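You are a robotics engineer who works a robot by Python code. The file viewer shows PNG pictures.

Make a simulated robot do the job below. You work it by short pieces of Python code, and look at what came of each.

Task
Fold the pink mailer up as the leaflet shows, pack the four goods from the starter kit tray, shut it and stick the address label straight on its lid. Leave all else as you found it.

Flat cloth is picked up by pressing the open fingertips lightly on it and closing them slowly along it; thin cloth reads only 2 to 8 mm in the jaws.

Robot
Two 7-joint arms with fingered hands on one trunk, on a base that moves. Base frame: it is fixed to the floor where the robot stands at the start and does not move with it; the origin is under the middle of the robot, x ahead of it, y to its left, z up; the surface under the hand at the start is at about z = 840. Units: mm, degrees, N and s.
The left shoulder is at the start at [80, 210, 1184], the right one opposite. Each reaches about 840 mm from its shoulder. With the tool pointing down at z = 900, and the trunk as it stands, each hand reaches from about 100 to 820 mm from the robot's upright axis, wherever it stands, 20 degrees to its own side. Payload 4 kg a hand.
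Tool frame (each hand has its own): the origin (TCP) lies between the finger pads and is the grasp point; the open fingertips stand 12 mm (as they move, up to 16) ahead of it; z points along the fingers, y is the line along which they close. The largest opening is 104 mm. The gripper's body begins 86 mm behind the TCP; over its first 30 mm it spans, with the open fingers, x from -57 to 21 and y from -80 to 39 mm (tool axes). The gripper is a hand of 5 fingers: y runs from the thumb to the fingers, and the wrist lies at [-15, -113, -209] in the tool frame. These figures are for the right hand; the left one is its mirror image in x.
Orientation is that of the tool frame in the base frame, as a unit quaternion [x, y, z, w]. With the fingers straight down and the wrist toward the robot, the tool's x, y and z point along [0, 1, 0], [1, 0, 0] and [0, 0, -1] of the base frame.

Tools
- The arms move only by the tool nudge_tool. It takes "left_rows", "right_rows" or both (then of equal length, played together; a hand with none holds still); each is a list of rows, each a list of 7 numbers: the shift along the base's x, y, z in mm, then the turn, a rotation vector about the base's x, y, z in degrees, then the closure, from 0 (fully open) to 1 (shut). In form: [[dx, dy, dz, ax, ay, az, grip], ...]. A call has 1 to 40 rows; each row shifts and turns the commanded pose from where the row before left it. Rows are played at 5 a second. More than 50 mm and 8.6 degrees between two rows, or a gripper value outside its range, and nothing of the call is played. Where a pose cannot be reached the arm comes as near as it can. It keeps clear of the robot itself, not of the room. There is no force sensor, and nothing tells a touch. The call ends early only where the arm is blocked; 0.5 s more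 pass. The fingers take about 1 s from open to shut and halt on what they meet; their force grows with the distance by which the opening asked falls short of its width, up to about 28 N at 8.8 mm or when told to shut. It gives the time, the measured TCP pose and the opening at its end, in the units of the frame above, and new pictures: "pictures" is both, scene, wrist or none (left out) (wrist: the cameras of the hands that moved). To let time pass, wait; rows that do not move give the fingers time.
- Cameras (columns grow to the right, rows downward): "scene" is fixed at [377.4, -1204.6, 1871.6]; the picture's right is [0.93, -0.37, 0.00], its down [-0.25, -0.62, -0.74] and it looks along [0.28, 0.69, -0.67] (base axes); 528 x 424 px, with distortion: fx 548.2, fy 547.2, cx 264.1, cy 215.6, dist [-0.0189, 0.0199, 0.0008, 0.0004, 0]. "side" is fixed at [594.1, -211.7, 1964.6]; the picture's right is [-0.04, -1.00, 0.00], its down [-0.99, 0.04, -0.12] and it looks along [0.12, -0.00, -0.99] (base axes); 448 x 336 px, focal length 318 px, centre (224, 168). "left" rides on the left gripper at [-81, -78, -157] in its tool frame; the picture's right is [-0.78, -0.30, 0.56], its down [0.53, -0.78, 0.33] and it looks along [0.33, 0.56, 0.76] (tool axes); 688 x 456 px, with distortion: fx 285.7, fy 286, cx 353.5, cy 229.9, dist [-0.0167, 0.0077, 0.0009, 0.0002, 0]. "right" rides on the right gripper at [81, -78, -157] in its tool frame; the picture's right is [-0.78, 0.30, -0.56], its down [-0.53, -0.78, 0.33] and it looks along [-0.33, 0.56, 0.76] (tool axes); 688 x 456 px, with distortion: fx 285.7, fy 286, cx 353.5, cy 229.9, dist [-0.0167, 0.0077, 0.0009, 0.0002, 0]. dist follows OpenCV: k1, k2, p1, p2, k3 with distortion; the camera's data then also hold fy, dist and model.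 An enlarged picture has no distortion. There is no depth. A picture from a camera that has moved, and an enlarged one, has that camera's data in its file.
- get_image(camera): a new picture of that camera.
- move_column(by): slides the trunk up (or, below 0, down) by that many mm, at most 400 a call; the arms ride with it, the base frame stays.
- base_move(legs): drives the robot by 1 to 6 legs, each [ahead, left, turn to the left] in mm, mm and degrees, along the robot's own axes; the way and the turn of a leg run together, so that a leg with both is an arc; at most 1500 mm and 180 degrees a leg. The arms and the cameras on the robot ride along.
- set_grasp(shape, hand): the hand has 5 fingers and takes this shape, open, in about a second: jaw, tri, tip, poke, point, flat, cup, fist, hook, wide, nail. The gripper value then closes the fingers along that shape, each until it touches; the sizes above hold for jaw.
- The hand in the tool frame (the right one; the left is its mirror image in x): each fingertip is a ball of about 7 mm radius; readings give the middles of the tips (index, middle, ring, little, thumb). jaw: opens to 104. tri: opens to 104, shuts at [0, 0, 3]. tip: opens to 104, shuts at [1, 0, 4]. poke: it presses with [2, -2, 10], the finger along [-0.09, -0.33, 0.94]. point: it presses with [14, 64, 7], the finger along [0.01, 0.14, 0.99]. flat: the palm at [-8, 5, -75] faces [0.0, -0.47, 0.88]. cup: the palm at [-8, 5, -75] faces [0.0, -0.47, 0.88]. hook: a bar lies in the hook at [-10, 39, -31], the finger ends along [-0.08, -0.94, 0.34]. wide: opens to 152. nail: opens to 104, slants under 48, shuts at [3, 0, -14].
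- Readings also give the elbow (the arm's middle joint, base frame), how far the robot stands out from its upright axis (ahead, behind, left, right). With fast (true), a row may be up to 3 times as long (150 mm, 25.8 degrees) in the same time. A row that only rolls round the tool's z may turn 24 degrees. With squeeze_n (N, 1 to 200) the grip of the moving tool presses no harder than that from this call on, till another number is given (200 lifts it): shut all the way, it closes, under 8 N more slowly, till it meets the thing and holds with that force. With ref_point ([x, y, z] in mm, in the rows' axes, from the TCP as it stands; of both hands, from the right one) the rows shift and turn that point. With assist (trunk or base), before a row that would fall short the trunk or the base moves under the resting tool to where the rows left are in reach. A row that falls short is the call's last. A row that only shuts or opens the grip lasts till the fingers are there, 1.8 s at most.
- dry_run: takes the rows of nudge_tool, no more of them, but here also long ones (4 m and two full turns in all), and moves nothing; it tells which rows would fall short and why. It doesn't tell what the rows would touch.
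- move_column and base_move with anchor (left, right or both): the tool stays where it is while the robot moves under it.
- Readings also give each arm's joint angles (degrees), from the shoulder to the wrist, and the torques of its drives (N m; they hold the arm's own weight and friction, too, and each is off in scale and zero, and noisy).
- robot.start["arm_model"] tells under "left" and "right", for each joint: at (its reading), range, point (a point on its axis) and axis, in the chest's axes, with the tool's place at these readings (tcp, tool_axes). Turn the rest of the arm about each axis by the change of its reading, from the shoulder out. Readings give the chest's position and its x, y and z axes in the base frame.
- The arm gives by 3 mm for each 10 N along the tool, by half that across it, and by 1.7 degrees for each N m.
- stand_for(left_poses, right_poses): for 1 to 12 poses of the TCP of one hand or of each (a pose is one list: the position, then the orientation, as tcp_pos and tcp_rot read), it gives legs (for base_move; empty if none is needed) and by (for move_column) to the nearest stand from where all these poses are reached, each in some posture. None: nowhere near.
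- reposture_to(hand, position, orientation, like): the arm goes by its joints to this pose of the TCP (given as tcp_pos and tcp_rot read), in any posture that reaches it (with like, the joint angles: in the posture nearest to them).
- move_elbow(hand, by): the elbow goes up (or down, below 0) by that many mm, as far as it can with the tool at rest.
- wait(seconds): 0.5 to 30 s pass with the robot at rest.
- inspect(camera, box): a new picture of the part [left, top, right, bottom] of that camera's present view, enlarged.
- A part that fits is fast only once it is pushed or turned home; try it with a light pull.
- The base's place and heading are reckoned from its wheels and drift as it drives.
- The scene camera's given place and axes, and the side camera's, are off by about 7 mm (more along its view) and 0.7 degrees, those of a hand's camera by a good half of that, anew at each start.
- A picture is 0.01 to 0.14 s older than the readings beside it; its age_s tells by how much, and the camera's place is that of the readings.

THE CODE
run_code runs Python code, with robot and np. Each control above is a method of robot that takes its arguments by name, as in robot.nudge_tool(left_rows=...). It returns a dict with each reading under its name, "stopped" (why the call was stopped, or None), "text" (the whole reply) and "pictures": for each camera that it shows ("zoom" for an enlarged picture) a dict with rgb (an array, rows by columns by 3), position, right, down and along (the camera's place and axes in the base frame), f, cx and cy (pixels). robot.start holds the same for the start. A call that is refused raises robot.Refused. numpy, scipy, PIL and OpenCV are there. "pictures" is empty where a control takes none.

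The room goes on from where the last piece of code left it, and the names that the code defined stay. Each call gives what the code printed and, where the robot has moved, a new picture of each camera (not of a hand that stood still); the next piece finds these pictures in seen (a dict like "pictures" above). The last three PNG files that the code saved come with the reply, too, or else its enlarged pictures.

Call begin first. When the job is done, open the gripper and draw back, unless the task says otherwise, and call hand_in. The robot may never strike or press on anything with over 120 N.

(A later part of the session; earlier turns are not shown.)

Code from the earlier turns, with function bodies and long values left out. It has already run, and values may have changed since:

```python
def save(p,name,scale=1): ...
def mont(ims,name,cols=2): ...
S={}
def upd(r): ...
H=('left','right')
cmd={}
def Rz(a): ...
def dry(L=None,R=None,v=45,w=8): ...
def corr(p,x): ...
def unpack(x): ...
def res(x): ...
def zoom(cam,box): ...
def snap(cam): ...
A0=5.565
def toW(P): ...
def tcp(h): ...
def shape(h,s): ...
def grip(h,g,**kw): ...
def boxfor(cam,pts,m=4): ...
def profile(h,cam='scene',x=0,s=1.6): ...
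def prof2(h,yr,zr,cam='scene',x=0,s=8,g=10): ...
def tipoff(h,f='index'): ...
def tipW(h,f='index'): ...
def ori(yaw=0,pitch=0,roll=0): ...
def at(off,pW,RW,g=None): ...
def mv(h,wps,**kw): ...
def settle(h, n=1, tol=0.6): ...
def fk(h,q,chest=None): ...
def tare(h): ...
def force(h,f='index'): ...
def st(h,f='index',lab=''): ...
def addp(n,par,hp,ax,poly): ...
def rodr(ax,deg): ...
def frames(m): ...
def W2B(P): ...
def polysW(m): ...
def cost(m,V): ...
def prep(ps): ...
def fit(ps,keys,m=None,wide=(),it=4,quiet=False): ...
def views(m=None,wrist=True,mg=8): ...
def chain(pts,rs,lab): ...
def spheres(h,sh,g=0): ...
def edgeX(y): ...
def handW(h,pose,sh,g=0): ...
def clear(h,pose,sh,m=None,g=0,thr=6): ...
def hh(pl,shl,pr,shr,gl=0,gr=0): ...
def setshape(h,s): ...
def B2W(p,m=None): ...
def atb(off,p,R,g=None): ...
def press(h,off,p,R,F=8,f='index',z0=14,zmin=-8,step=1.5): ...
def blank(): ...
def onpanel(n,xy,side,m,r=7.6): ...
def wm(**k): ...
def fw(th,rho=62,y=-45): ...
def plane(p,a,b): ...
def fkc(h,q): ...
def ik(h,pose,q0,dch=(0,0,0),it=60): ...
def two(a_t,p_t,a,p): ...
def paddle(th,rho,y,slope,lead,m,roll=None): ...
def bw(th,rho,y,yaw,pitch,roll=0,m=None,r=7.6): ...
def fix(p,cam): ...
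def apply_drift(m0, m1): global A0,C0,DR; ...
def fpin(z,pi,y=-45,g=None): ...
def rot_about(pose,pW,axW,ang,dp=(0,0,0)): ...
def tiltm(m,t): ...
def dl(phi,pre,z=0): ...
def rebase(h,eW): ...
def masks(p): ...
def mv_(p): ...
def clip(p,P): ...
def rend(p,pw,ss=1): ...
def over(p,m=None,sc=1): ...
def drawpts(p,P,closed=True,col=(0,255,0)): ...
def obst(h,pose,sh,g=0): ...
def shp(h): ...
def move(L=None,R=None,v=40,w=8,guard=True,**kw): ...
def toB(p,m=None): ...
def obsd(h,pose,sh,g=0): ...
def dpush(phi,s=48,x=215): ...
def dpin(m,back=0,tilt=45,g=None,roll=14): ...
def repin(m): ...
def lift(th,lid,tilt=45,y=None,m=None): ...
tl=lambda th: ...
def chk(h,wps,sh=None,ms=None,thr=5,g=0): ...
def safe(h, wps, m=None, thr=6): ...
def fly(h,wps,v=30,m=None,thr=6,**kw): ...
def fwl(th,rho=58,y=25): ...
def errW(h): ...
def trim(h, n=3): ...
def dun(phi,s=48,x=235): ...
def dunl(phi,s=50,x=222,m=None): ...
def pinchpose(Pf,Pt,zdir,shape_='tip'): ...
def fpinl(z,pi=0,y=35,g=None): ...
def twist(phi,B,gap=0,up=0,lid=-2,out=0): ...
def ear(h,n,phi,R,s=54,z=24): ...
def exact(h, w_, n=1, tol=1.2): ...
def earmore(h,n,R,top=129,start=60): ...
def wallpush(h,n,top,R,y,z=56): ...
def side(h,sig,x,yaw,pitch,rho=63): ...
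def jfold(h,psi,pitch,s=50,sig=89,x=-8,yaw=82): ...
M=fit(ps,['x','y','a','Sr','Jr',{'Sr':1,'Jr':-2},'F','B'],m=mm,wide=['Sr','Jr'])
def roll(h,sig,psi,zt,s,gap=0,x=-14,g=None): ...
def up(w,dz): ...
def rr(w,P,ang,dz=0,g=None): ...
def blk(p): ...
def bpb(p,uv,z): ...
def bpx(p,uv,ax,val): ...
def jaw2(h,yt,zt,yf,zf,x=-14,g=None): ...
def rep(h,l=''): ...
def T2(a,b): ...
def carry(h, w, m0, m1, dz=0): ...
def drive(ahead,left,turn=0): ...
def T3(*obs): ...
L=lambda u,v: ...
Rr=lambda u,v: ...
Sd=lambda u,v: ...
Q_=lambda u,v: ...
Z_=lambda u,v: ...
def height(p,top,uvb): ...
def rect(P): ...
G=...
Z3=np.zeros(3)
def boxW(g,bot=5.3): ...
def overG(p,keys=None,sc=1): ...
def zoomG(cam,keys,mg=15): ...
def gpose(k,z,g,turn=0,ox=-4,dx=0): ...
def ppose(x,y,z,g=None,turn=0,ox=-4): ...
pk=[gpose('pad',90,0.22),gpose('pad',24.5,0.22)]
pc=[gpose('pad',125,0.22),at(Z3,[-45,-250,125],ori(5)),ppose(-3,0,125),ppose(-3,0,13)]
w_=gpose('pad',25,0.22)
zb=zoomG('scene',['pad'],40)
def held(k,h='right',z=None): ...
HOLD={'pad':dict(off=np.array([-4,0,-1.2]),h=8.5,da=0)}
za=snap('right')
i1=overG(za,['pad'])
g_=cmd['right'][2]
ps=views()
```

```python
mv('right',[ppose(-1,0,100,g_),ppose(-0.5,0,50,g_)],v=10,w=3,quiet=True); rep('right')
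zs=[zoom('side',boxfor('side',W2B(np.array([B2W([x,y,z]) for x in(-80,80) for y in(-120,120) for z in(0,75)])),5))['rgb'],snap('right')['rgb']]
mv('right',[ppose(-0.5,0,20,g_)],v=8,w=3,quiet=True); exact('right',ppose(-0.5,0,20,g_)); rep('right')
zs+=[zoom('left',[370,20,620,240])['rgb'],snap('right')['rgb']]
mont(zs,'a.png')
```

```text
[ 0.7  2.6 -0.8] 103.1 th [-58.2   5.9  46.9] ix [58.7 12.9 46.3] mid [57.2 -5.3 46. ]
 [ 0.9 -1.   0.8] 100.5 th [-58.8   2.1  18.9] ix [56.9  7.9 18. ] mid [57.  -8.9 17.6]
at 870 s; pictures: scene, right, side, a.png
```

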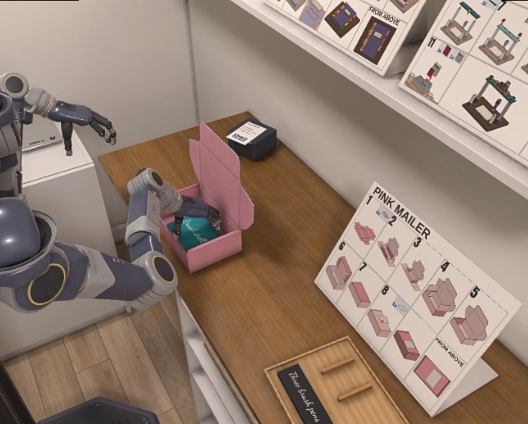

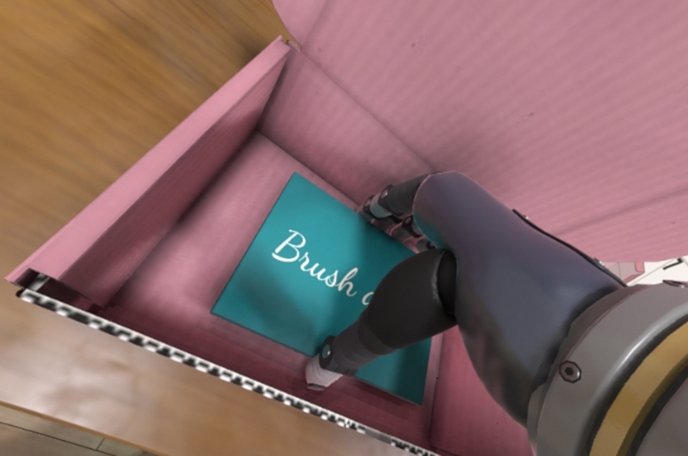

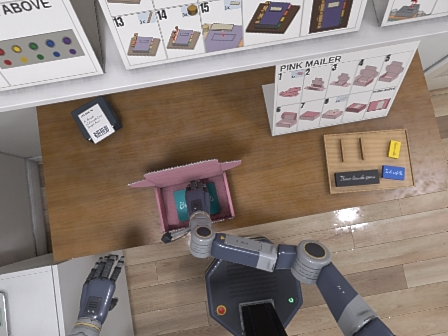

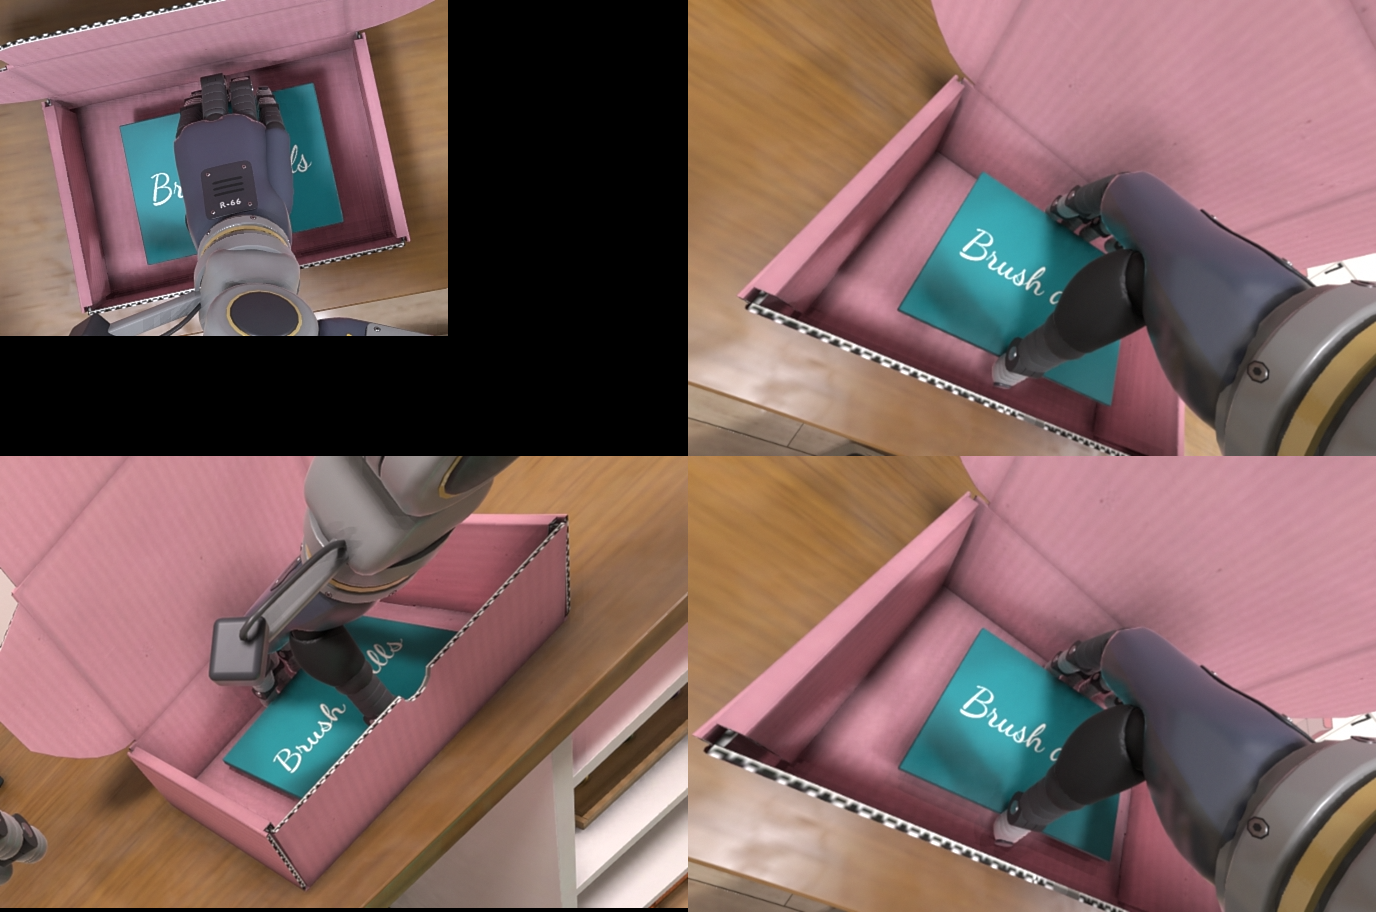

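```python
mv('right',[ppose(0.5,0,10,g_)],v=5,quiet=True); rep('right')
grip('right',0.275); upd(robot.wait(seconds=0.6)); rep('right')
p1=snap('right')
mv('right',[ppose(0,0,30,0.275)],v=6,quiet=True); p2=snap('right')
mv('right',[ppose(-2,0,115,0.275)],v=20,quiet=True)
mv('right',[ppose(-30,-200,130,0.275)],v=35,quiet=True)
ps=views(); m=fit(ps,['x','y','a','F','B','lid'])
mont([p1['rgb'],p2['rgb'],over(ps[1],m),ps[3]['rgb']],'a.png')
```

```text
right err [ 2.3 -3.   3. ] [ 0.1 -0.6 -0. ] w 102.6 J [-30  47 -52  52   0 -71  72] elz 1067
 [ 2.  -3.2  3. ] 102.6 th [-55.7   1.4  10.5] ix [59.9  5.3 10.6] mid [ 59.3 -10.7   9.9]
 [ 1.2 -2.9  1.8] 106.4 th [-60.7   1.5   9.8] ix [60.6  6.1  9.4] mid [ 63.4 -11.7   8.5]
right err [3.6 0.1 2.6] [ 0.2 -0.3 -0. ] w 110.4 J [  9  32 -55 103   1 -93  44] elz 1021
fit {'F': 88.0, 'B': 87.8, 'lid': -0.6, 'T': -1, 'eFl': 90, 'eBl': 90, 'Sl': 90, 'eFr': 90, 'eBr': 90, 'Sr': 90, 'x': -29.2, 'y': 8.5, 'a': 5.0, 'Jl': 180, 'Jr': 180}
at 881 s; pictures: scene, right, side, a.png
```

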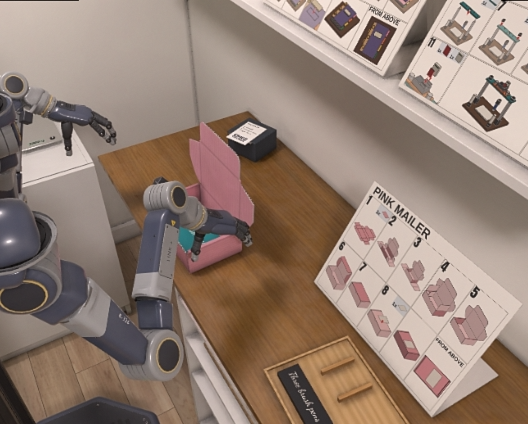

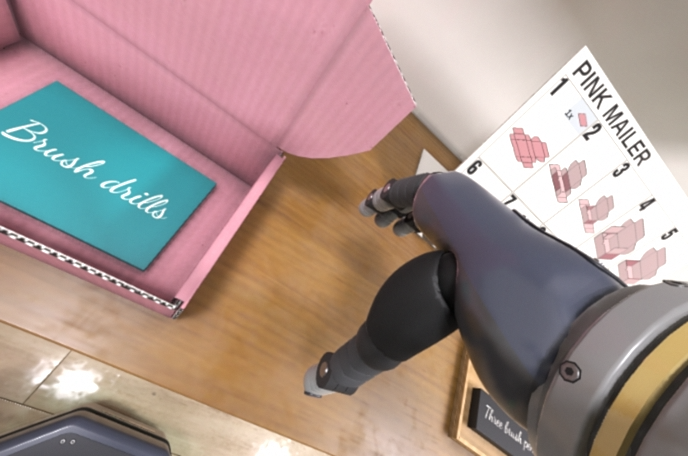

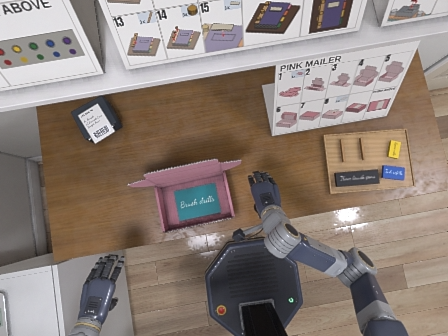

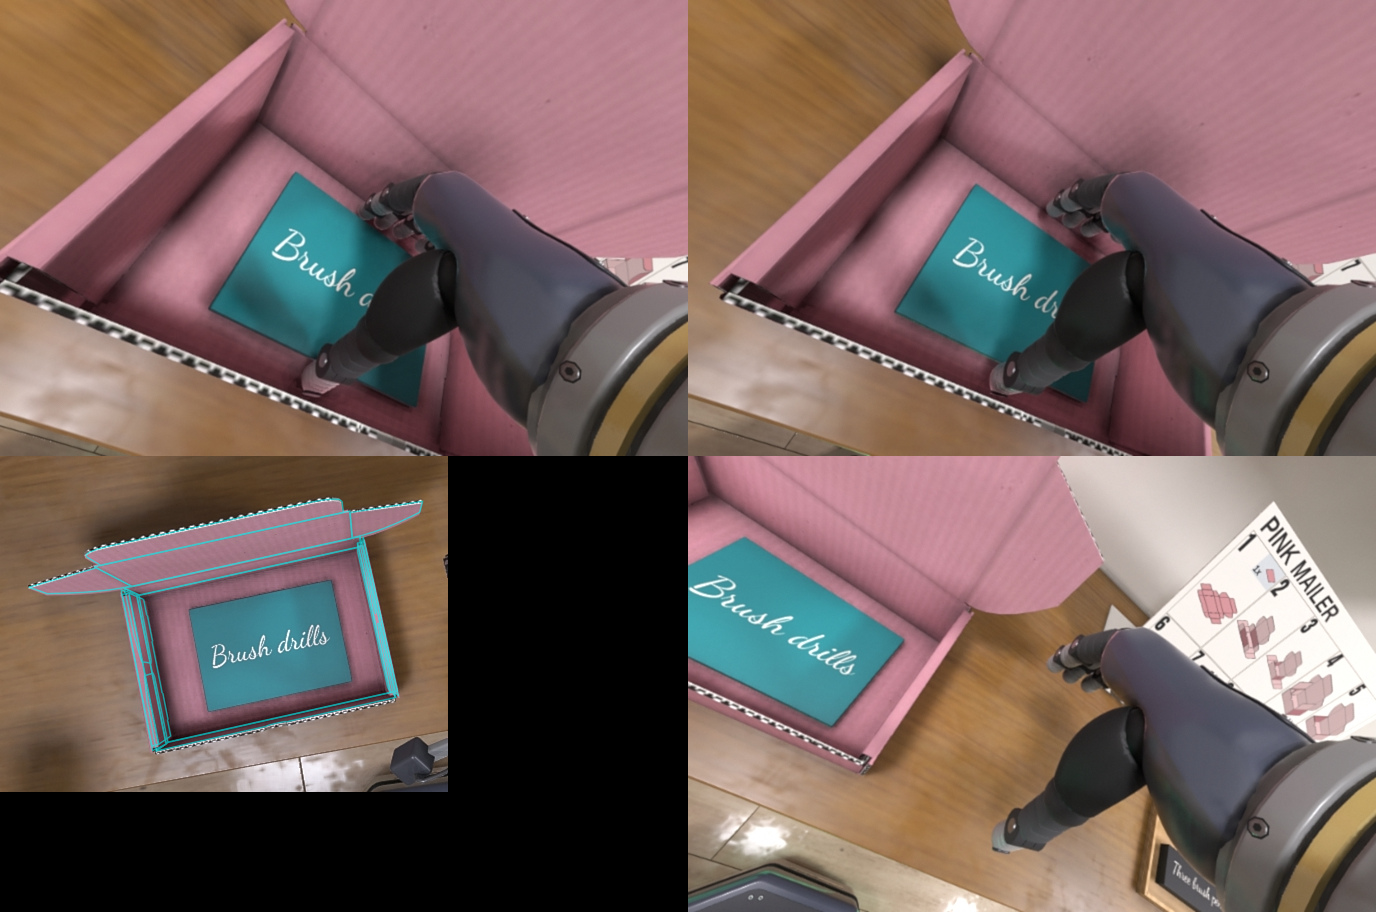

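```python
M.update({k:m[k] for k in ['x','y','a']})
c=B2W([0,-5,0]); G['pad'].update(x=c[0],y=c[1],top=9.7,bot=1.1,a=M['a'])
setshape('right','jaw'); cmd['right'][2]=0
gw=lambda w: float(np.clip((104-w)/103,0,1))
fly('right',[gpose('pen',110,gw(62),dx=3),gpose('pen',42,gw(62),dx=3)],quiet=True); print(trim('right'))
mv('right',[gpose('pen',36,gw(62),dx=3)],v=10,quiet=True); exact('right',gpose('pen',36,gw(62),dx=3))
za=snap('right'); zb=zoomG('scene',['pen'],30)
mont([overG(za,['pen','ink','nib']),overG(zb,['pen'])],'a.png')
print(S['right_width'],[np.round(tipW('right',f),1) for f in ('thumb','index','middle','ring')])
for x in (20,26):
    print(x,clear('right',ppose(x,-5,19),'jaw',M,g=gw(56),thr=15))
```

```text
[-0.5 -1.4 -0.1]
63.6 [array([ -59.8, -552.3,   33.7]), array([  16.5, -551.7,   33.4]), array([  16.1, -568. ,   33.1]), array([  16.3, -583.6,   37.6])]
20 B/m1:-1 B/m0:2 lid/m0:5 B/r1:5 B/m2:6 base/m2:7 base/i2:8
26 B/m1:-7 B/m0:-4 B/r1:-1 lid/m0:-1 B/m2:0 B/r0:2 lid/r0:3
at 892 s; pictures: scene, right, side, a.png
```

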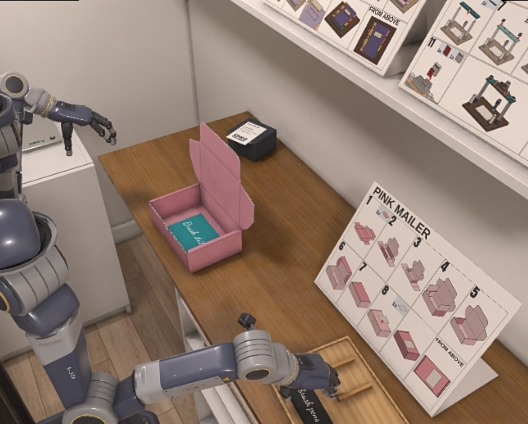

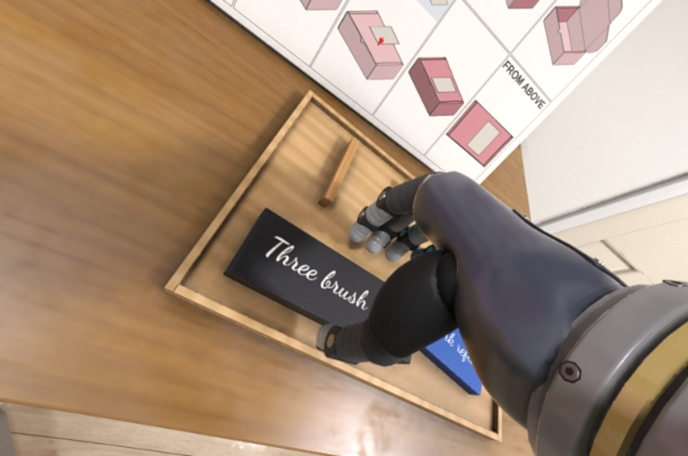

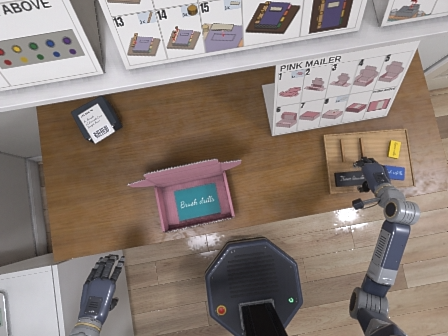

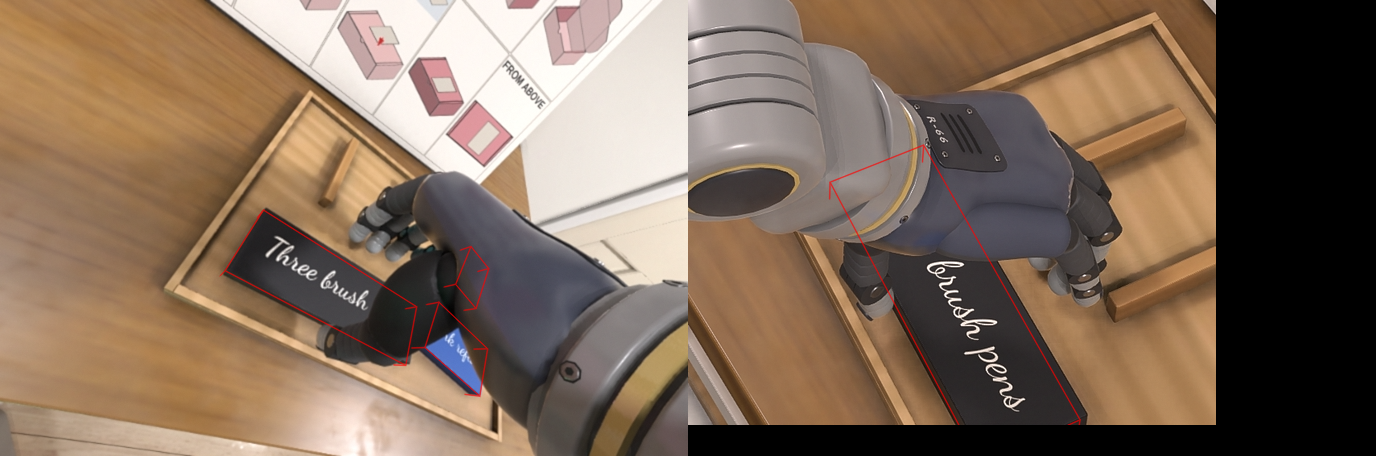

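```python
w_=gpose('pen',17.8,gw(62),dx=4.5)
mv('right',[w_],v=6,quiet=True); print(np.round(errW('right'),1)); exact('right',w_)
grip('right',gw(36),squeeze_n=10); upd(robot.wait(seconds=0.7)); g_=cmd['right'][2]
print(S['right_width'],[np.round(tipW('right',f),1) for f in ('thumb','index','middle','ring')],np.round(errW('right'),1))
mv('right',[up(cmd['right'],10)],v=5,quiet=True)
mv('right',[up(cmd['right'],30)],v=12,quiet=True); print(S['right_width'])
HOLD['pen']=dict(off=np.array([-4,0,-1.6]),h=14,da=0); held('pen')
za=snap('right'); zb=zoomG('scene',['pen'],30)
mont([overG(za,['pen']),overG(zb,['pen'])],'a.png')
```

```text
[0.5 0.9 0.6]
45.0 [array([ -50.3, -551. ,   15.3]), array([  10.9, -549.3,   14.4]), array([  10.2, -566.9,   13.5]), array([   7.7, -583.7,   18.8])] [0.4 0.2 0.5]
44.8
at 901 s; pictures: scene, right, side, a.png
```

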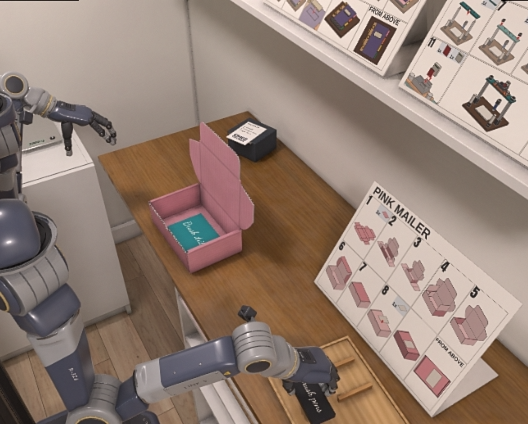

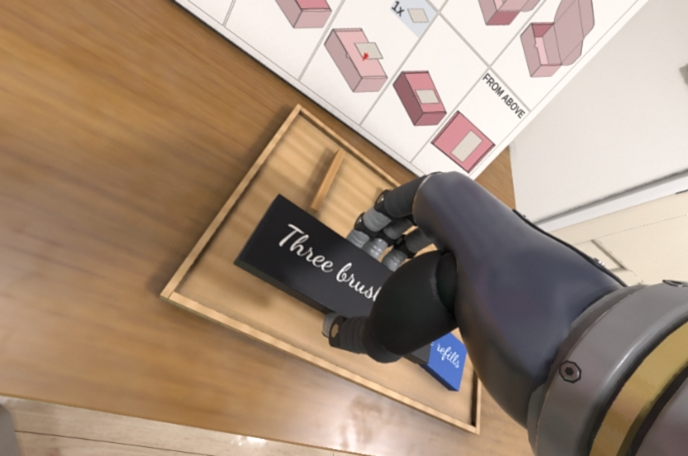

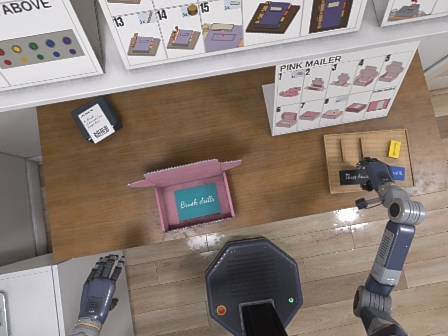

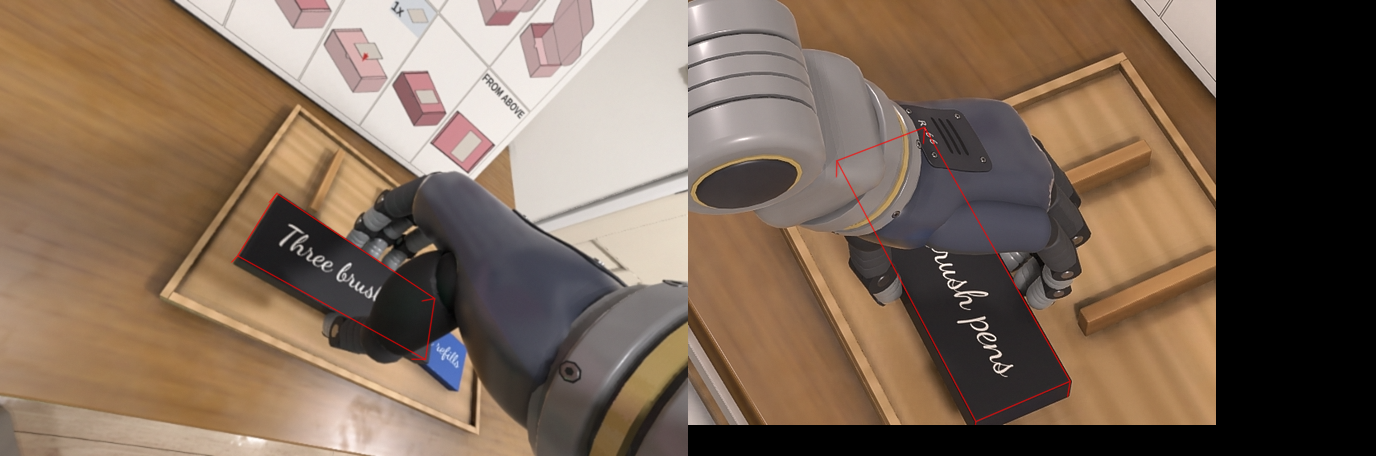

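```python
def bring(x,y,z,g_,w_open,turn=0,ox=-4):
    mv('right',[at(Z3,[-20,-480,85],ori(0),g_),at(Z3,[-25,-260,115],ori(4.8),g_),ppose(x-4,y,115,g_,turn,ox)],v=26,w=4,quiet=True); print(S['right_width'],trim('right'))
    mv('right',[ppose(x,y,100,g_,turn,ox),ppose(x,y,z+12,g_,turn,ox)],v=14,quiet=True); exact('right',ppose(x,y,z+12,g_,turn,ox)); print(np.round(errW('right'),1),S['right_width'])
    p1=snap('right')
    mv('right',[ppose(x,y,z,g_,turn,ox)],v=5,quiet=True); rep('right')
    grip('right',gw(w_open)); upd(robot.wait(seconds=0.6)); rep('right')
    p2=snap('right')
    mv('right',[ppose(x,y,z+20,gw(w_open),turn,ox)],v=8,quiet=True)
    mv('right',[ppose(x-6,y,120,gw(w_open),turn,ox),ppose(-30,-200,130,gw(w_open))],v=30,quiet=True)
    ps=views(); m=fit(ps,['x','y','a','F','B','lid'])
    mont([p1['rgb'],p2['rgb'],over(ps[1],m),ps[3]['rgb']],'a.png'); return m
m=bring(8,-4,22.5,g_,60)
```

```text
44.7 [ 0.   0.7 -1.1]
[-1.8  0.5  0.6] 45.0
 [ 0.2 -0.9 -0.2] 44.5 th [-22.2   0.9  18.6] ix [37.9  5.4 18.3] mid [ 38.3 -12.2  17.5]
 [-0.2 -0.4 -0.1] 58.9 th [-31.    0.1  20.1] ix [44.8  5.7 18.6] mid [ 44.3 -11.8  17.9]
fit {'F': 87.7, 'B': 87.8, 'lid': -0.6, 'T': -1, 'eFl': 90, 'eBl': 90, 'Sl': 90, 'eFr': 90, 'eBr': 90, 'Sr': 90, 'x': -29.5, 'y': 8.5, 'a': 4.9, 'Jl': 180, 'Jr': 180}
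at 920 s; pictures: scene, right, side, a.png
```

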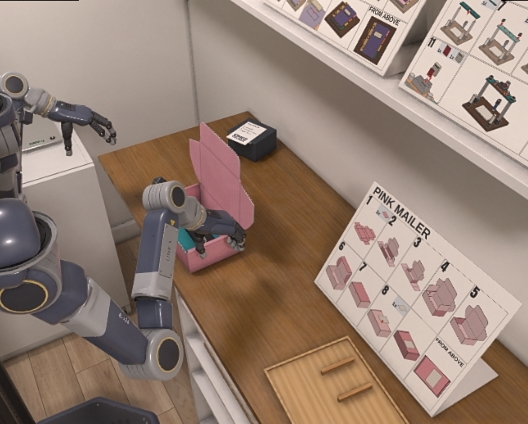

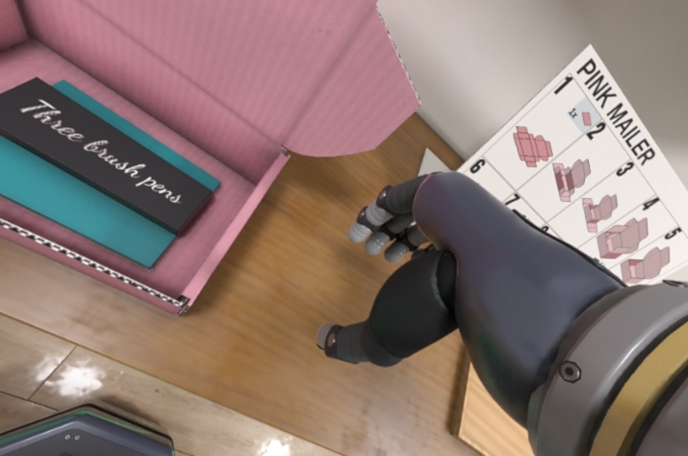

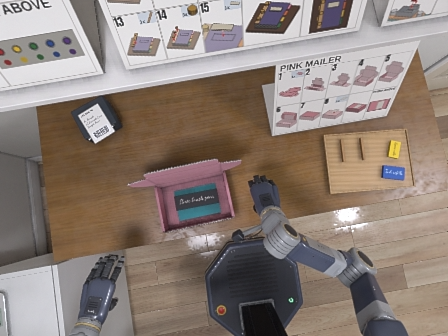

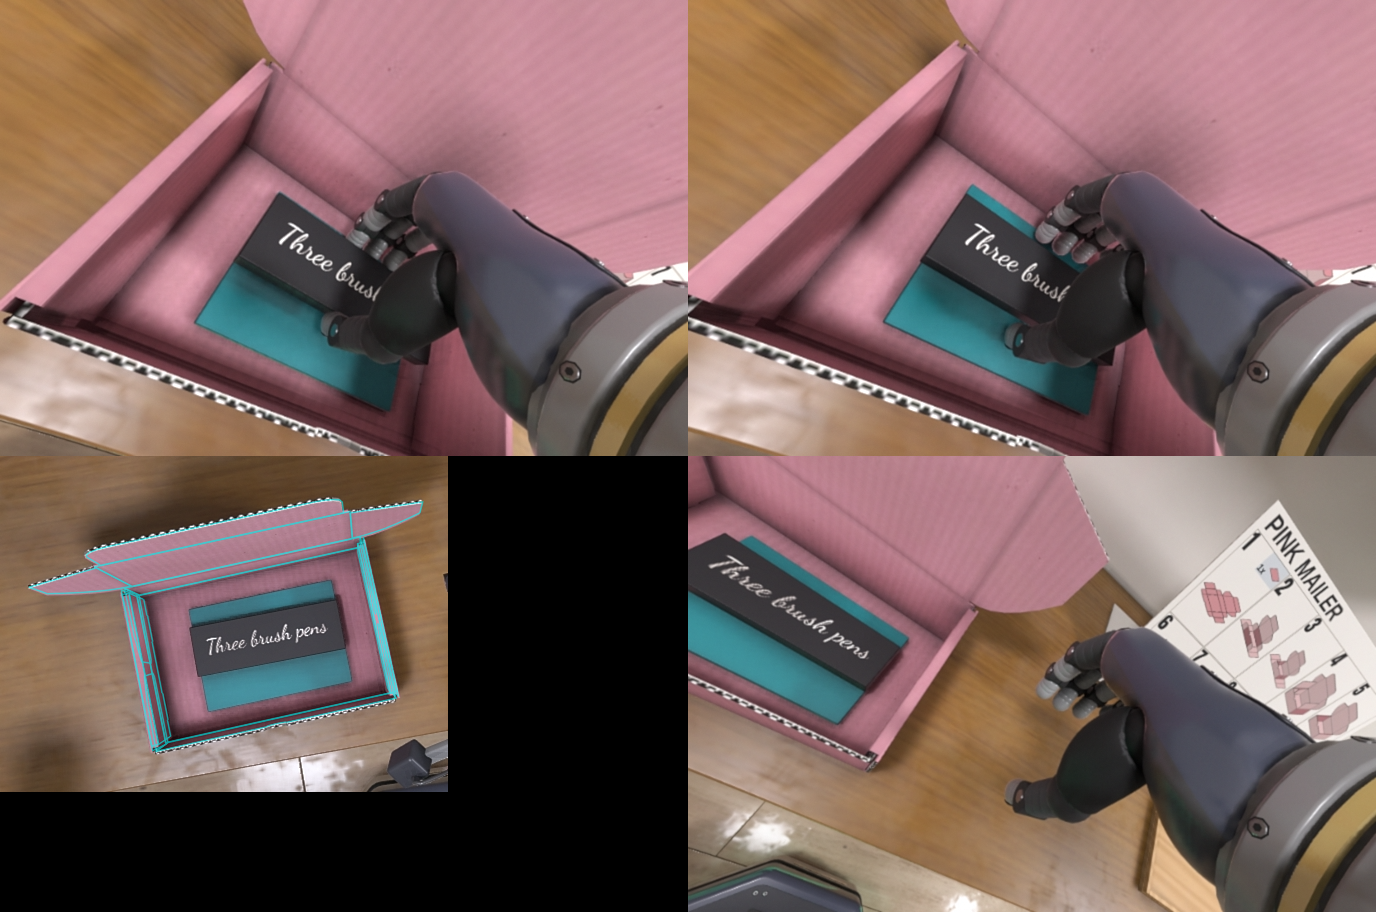

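```python
c=B2W([8,-4,0]); G['pen'].update(x=c[0],y=c[1],top=24.5,bot=9.7,a=M['a'])
def hover(k,w,ox=-4,dx=0):
    fly('right',[at(Z3,[-30,-480,120],ori(0),gw(w)),gpose(k,100,gw(w),ox=ox,dx=dx),gpose(k,42,gw(w),ox=ox,dx=dx)],quiet=True); print(trim('right'))
    mv('right',[gpose(k,36,gw(w),ox=ox,dx=dx)],v=10,quiet=True); exact('right',gpose(k,36,gw(w),ox=ox,dx=dx))
    za=zoom('right',[250,170,520,400]); zb=zoomG('side',[k],25)
    mont([overG(za,['ink','nib']),overG(zb,['ink','nib'])],'a.png')
    print(S['right_width'],[np.round(tipW('right',f),1) for f in ('thumb','index','middle','ring')])
hover('ink',60)
```

```text
right err [-2.2 -4.9 -1.2] [ 0.   0.  -0.3] w 58.9 J [ 65  30 -32  76  28 -67 -20] elz 1011
[-1.5 -3.5 -0. ]
58.9 [array([ -58.5, -672.8,   33.5]), array([  16.3, -686.1,   32. ]), array([  11.5, -703. ,   31.3]), array([   7.9, -718.1,   35.4])]
at 930 s; pictures: scene, right, side, a.png
```

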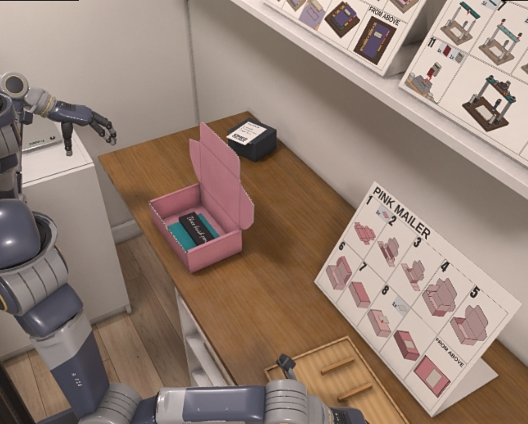

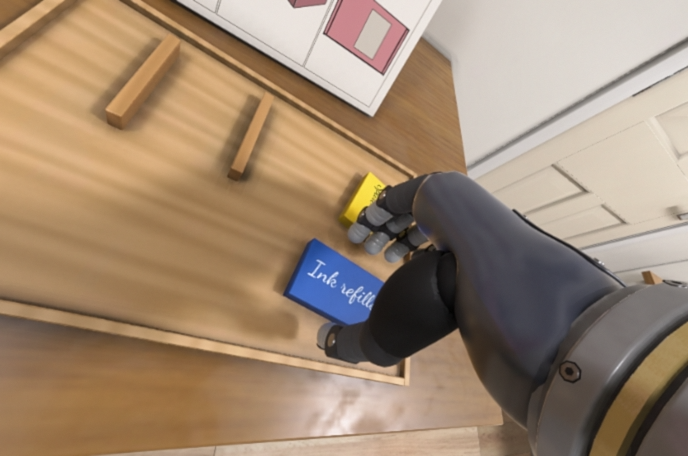

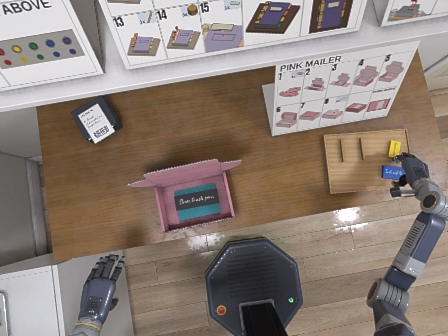

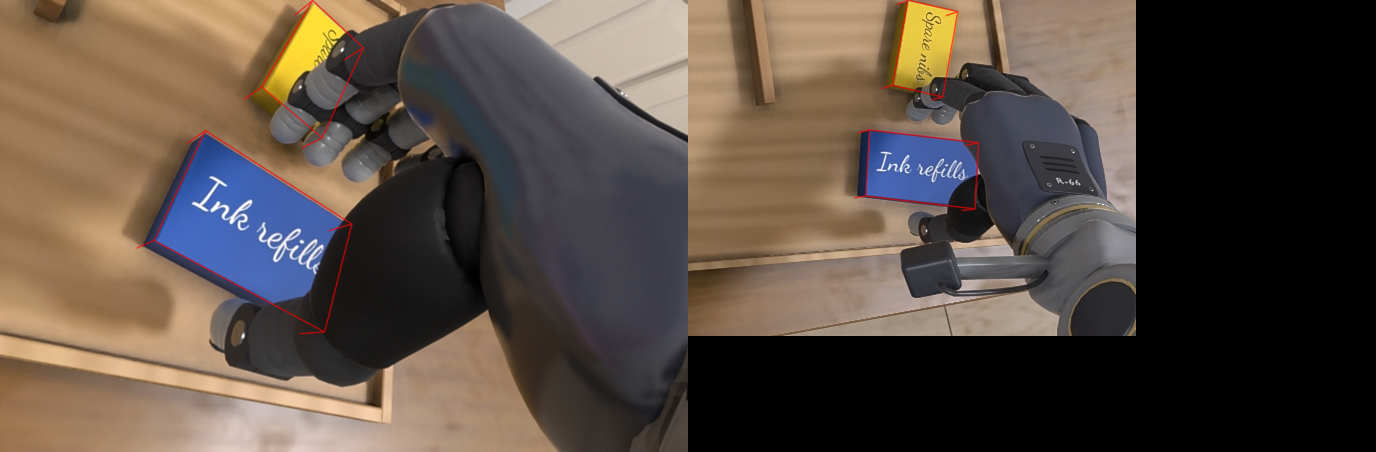

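```python
def take(k,w0,w1,z=18.5,ox=-4,dx=0,sq=10):
    w_=gpose(k,z,gw(w0),ox=ox,dx=dx)
    mv('right',[w_],v=6,quiet=True); print(np.round(errW('right'),1)); exact('right',w_)
    grip('right',gw(w1),squeeze_n=sq); upd(robot.wait(seconds=0.7))
    print(S['right_width'],[np.round(tipW('right',f),1) for f in ('thumb','index','middle','ring')],np.round(errW('right'),1))
    mv('right',[up(cmd['right'],10)],v=5,quiet=True)
    mv('right',[up(cmd['right'],35)],v=12,quiet=True); print(S['right_width']); return cmd['right'][2]
g_=take('ink',60,33,dx=-1)
p0=snap('right'); save(p0,'b.png')
assert 39<S['right_width']<50
m=bring(8,30,36.5,g_,57)
```

```text
right err [-1.3  3.5  0.6] [ 0.   0.  -0.3] w 58.9 J [ 66  28 -34  75  28 -63 -20] elz 1010
[-1.   3.6  0.6]
39.7 [array([ -48. , -675.6,   14.6]), array([   5.9, -683.7,   13.5]), array([   2.2, -700. ,   13.3]), array([  -3. , -715.7,   17.5])] [ 0.9  0.2 -1.2]
39.2
38.6 [ 0.4  0.8 -1.4]
[0.4 0.4 0.3] 38.6
 [ 0.1 -2.4 -0.7] 37.8 th [-21.8  31.3  31.7] ix [32.3 36.8 31.9] mid [33.3 19.5 32.4]
 [ 0.3 -1.1 -0.8] 56.7 th [-27.2  32.6  32.7] ix [43.5 39.2 31.7] mid [42.5 22.4 31.8]
right err [ 0.9 -4.2 -1.2] [0.  0.  0.5] w 56.7 J [ 10  31 -55 103   1 -93  42] elz 1022
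fit {'F': 87.7, 'B': 87.8, 'lid': -0.6, 'T': -1, 'eFl': 90, 'eBl': 90, 'Sl': 90, 'eFr': 90, 'eBr': 90, 'Sr': 90, 'x': -29.5, 'y': 8.5, 'a': 5.0, 'Jl': 180, 'Jr': 180}
at 958 s; pictures: scene, right, side, b.png, a.png
```

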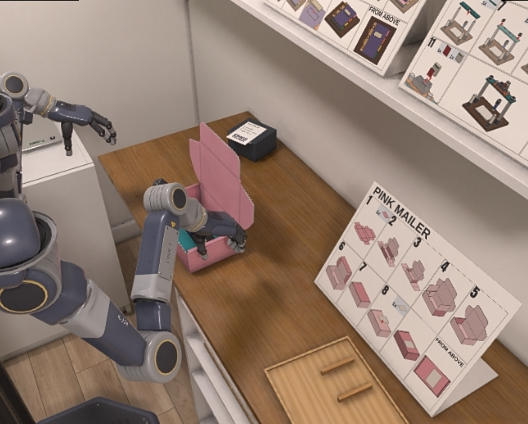

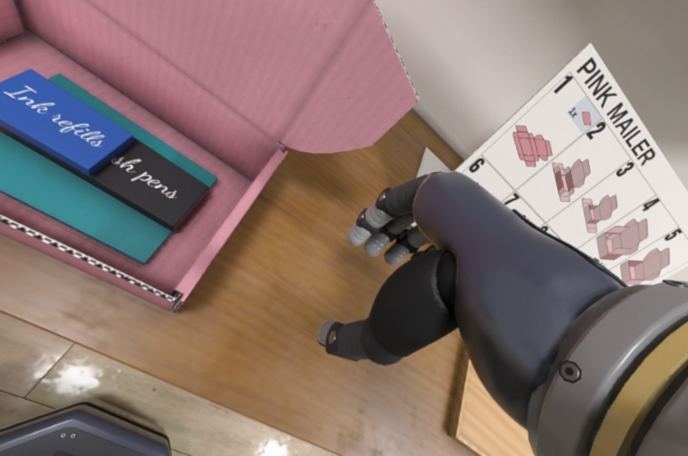

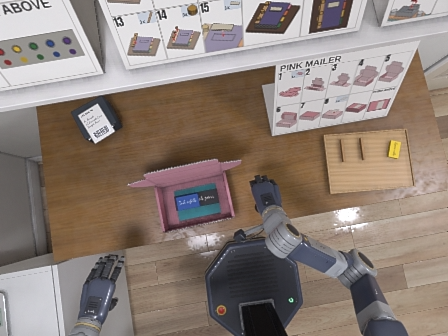

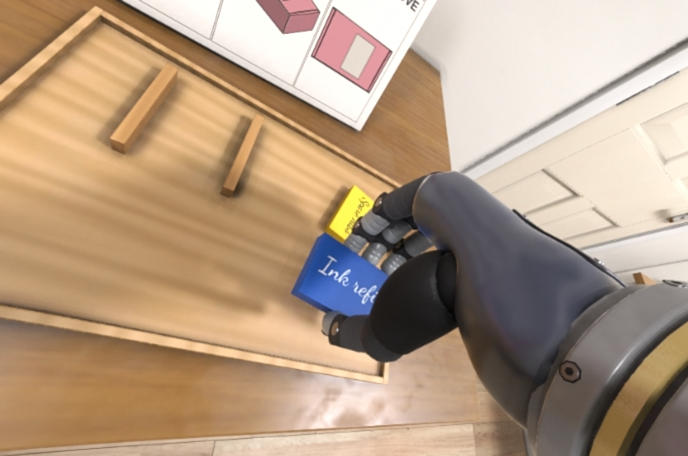

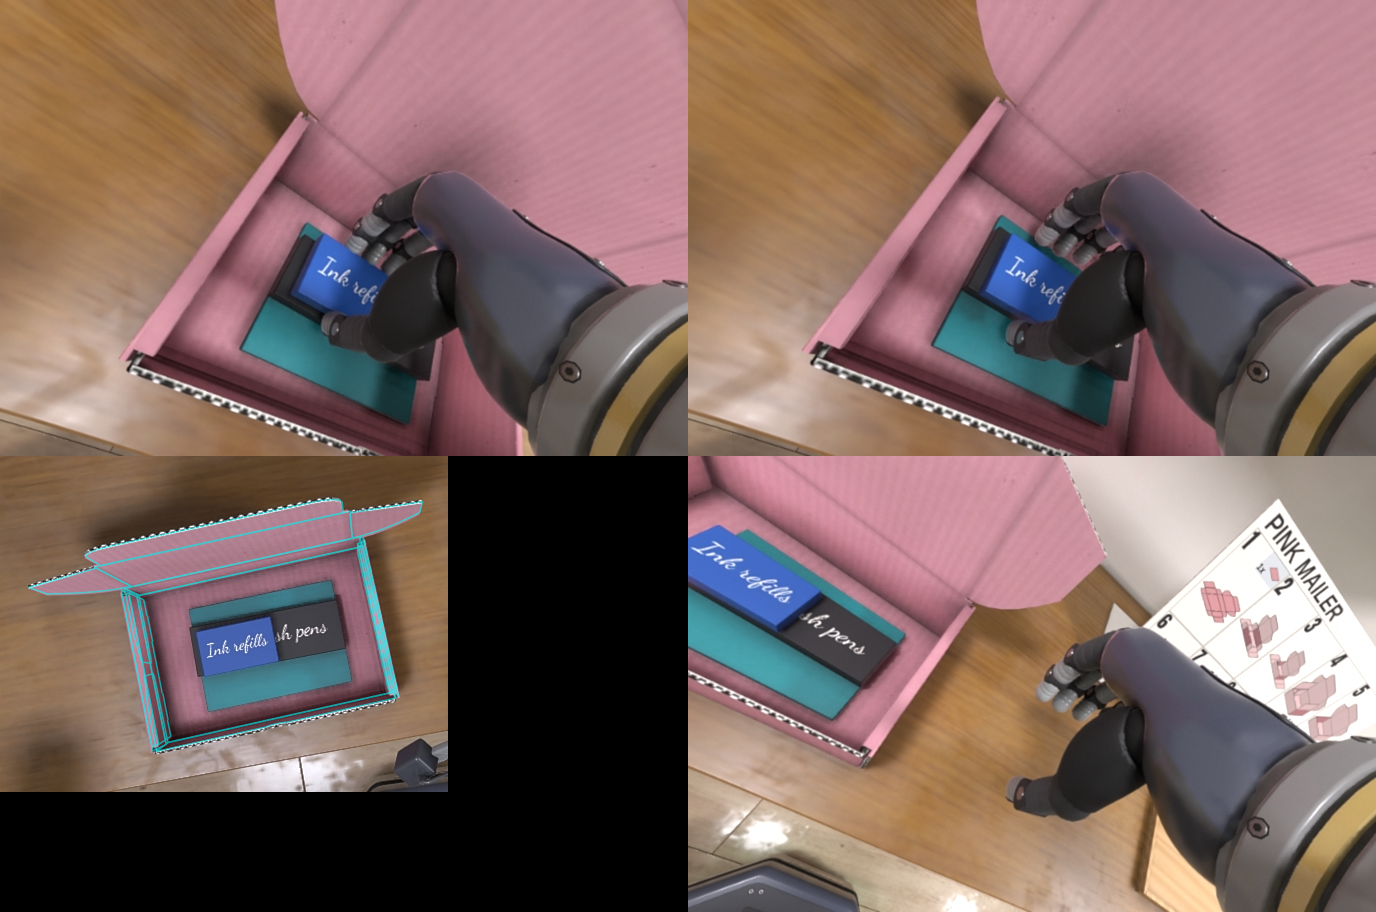

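```python
c=B2W([7,30,0]); G['ink'].update(x=c[0],y=c[1],top=39,bot=24.5,a=M['a'])
print(clear('right',ppose(6,-42,36.5,ox=-2),'jaw',M,g=gw(72),thr=15))
hover('nib',76,ox=-2)
```

```text
lid/m1:9 B/m1:9 lid/m0:13 B/m2:14 B/m0:15
right err [-2.4 -1.1 -1.5] [ 0.1 -0.1  0.3] w 76.5 J [ 54  43 -33  57  26 -58  -7] elz 1050
[-1.8 -0.5 -0.9]
76.5 [array([  18.9, -688.3,   34.1]), array([ 105.7, -714.3,   32.5]), array([  99.3, -730.7,   32.9]), array([  93.1, -746.1,   36.5])]
at 969 s; pictures: scene, right, side, a.png
```

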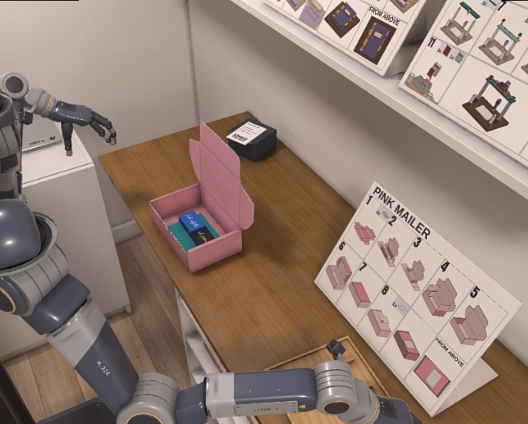

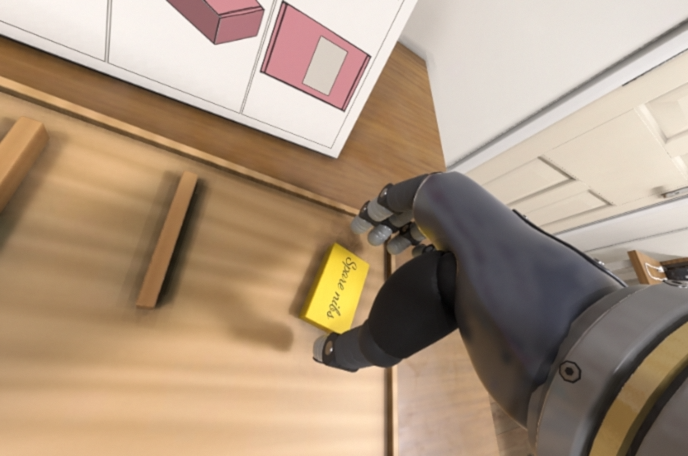

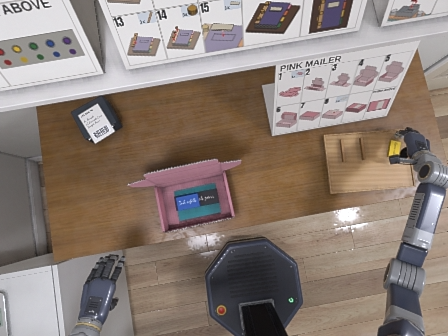

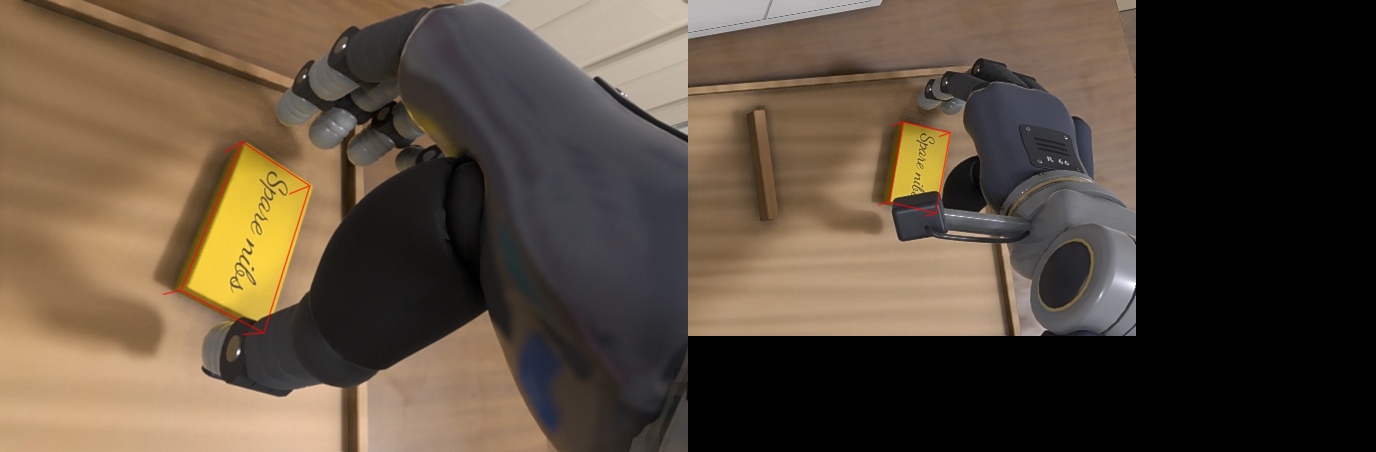

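```python
g_=take('nib',76,48,z=18.8,ox=-2,sq=8)
p0=snap('right'); save(p0,'b.png')
assert 52<S['right_width']<64
m=bring(7,-42,36.8,g_,71,ox=-2)
```

```text
[ 1.2 -0.1  1.1]
53.7 [array([  26.7, -691. ,   17. ]), array([  94.9, -710.1,   16. ]), array([  88.8, -725.9,   15.5]), array([  77.9, -739.9,   20.4])] [ 0.6 -0.1  1.2]
53.7
53.8 [ 0.9 -0.5 -0.1]
[ 0.8  0.5 -0.7] 53.2
 [ 0.3  0.1 -0.7] 53.1 th [-28.8 -41.   33. ] ix [ 41.4 -33.1  32.4] mid [ 41.4 -50.1  31.8]
 [ 0.3 -0.2 -0.9] 69.6 th [-36.8 -40.5  33.3] ix [ 49.8 -34.   32.1] mid [ 49.4 -50.7  32.3]
fit {'F': 87.5, 'B': 87.8, 'lid': -0.6, 'T': -1, 'eFl': 90, 'eBl': 90, 'Sl': 90, 'eFr': 90, 'eBr': 90, 'Sr': 90, 'x': -29.2, 'y': 8.8, 'a': 5.0, 'Jl': 180, 'Jr': 180}
at 996 s; pictures: scene, right, side, b.png, a.png
```

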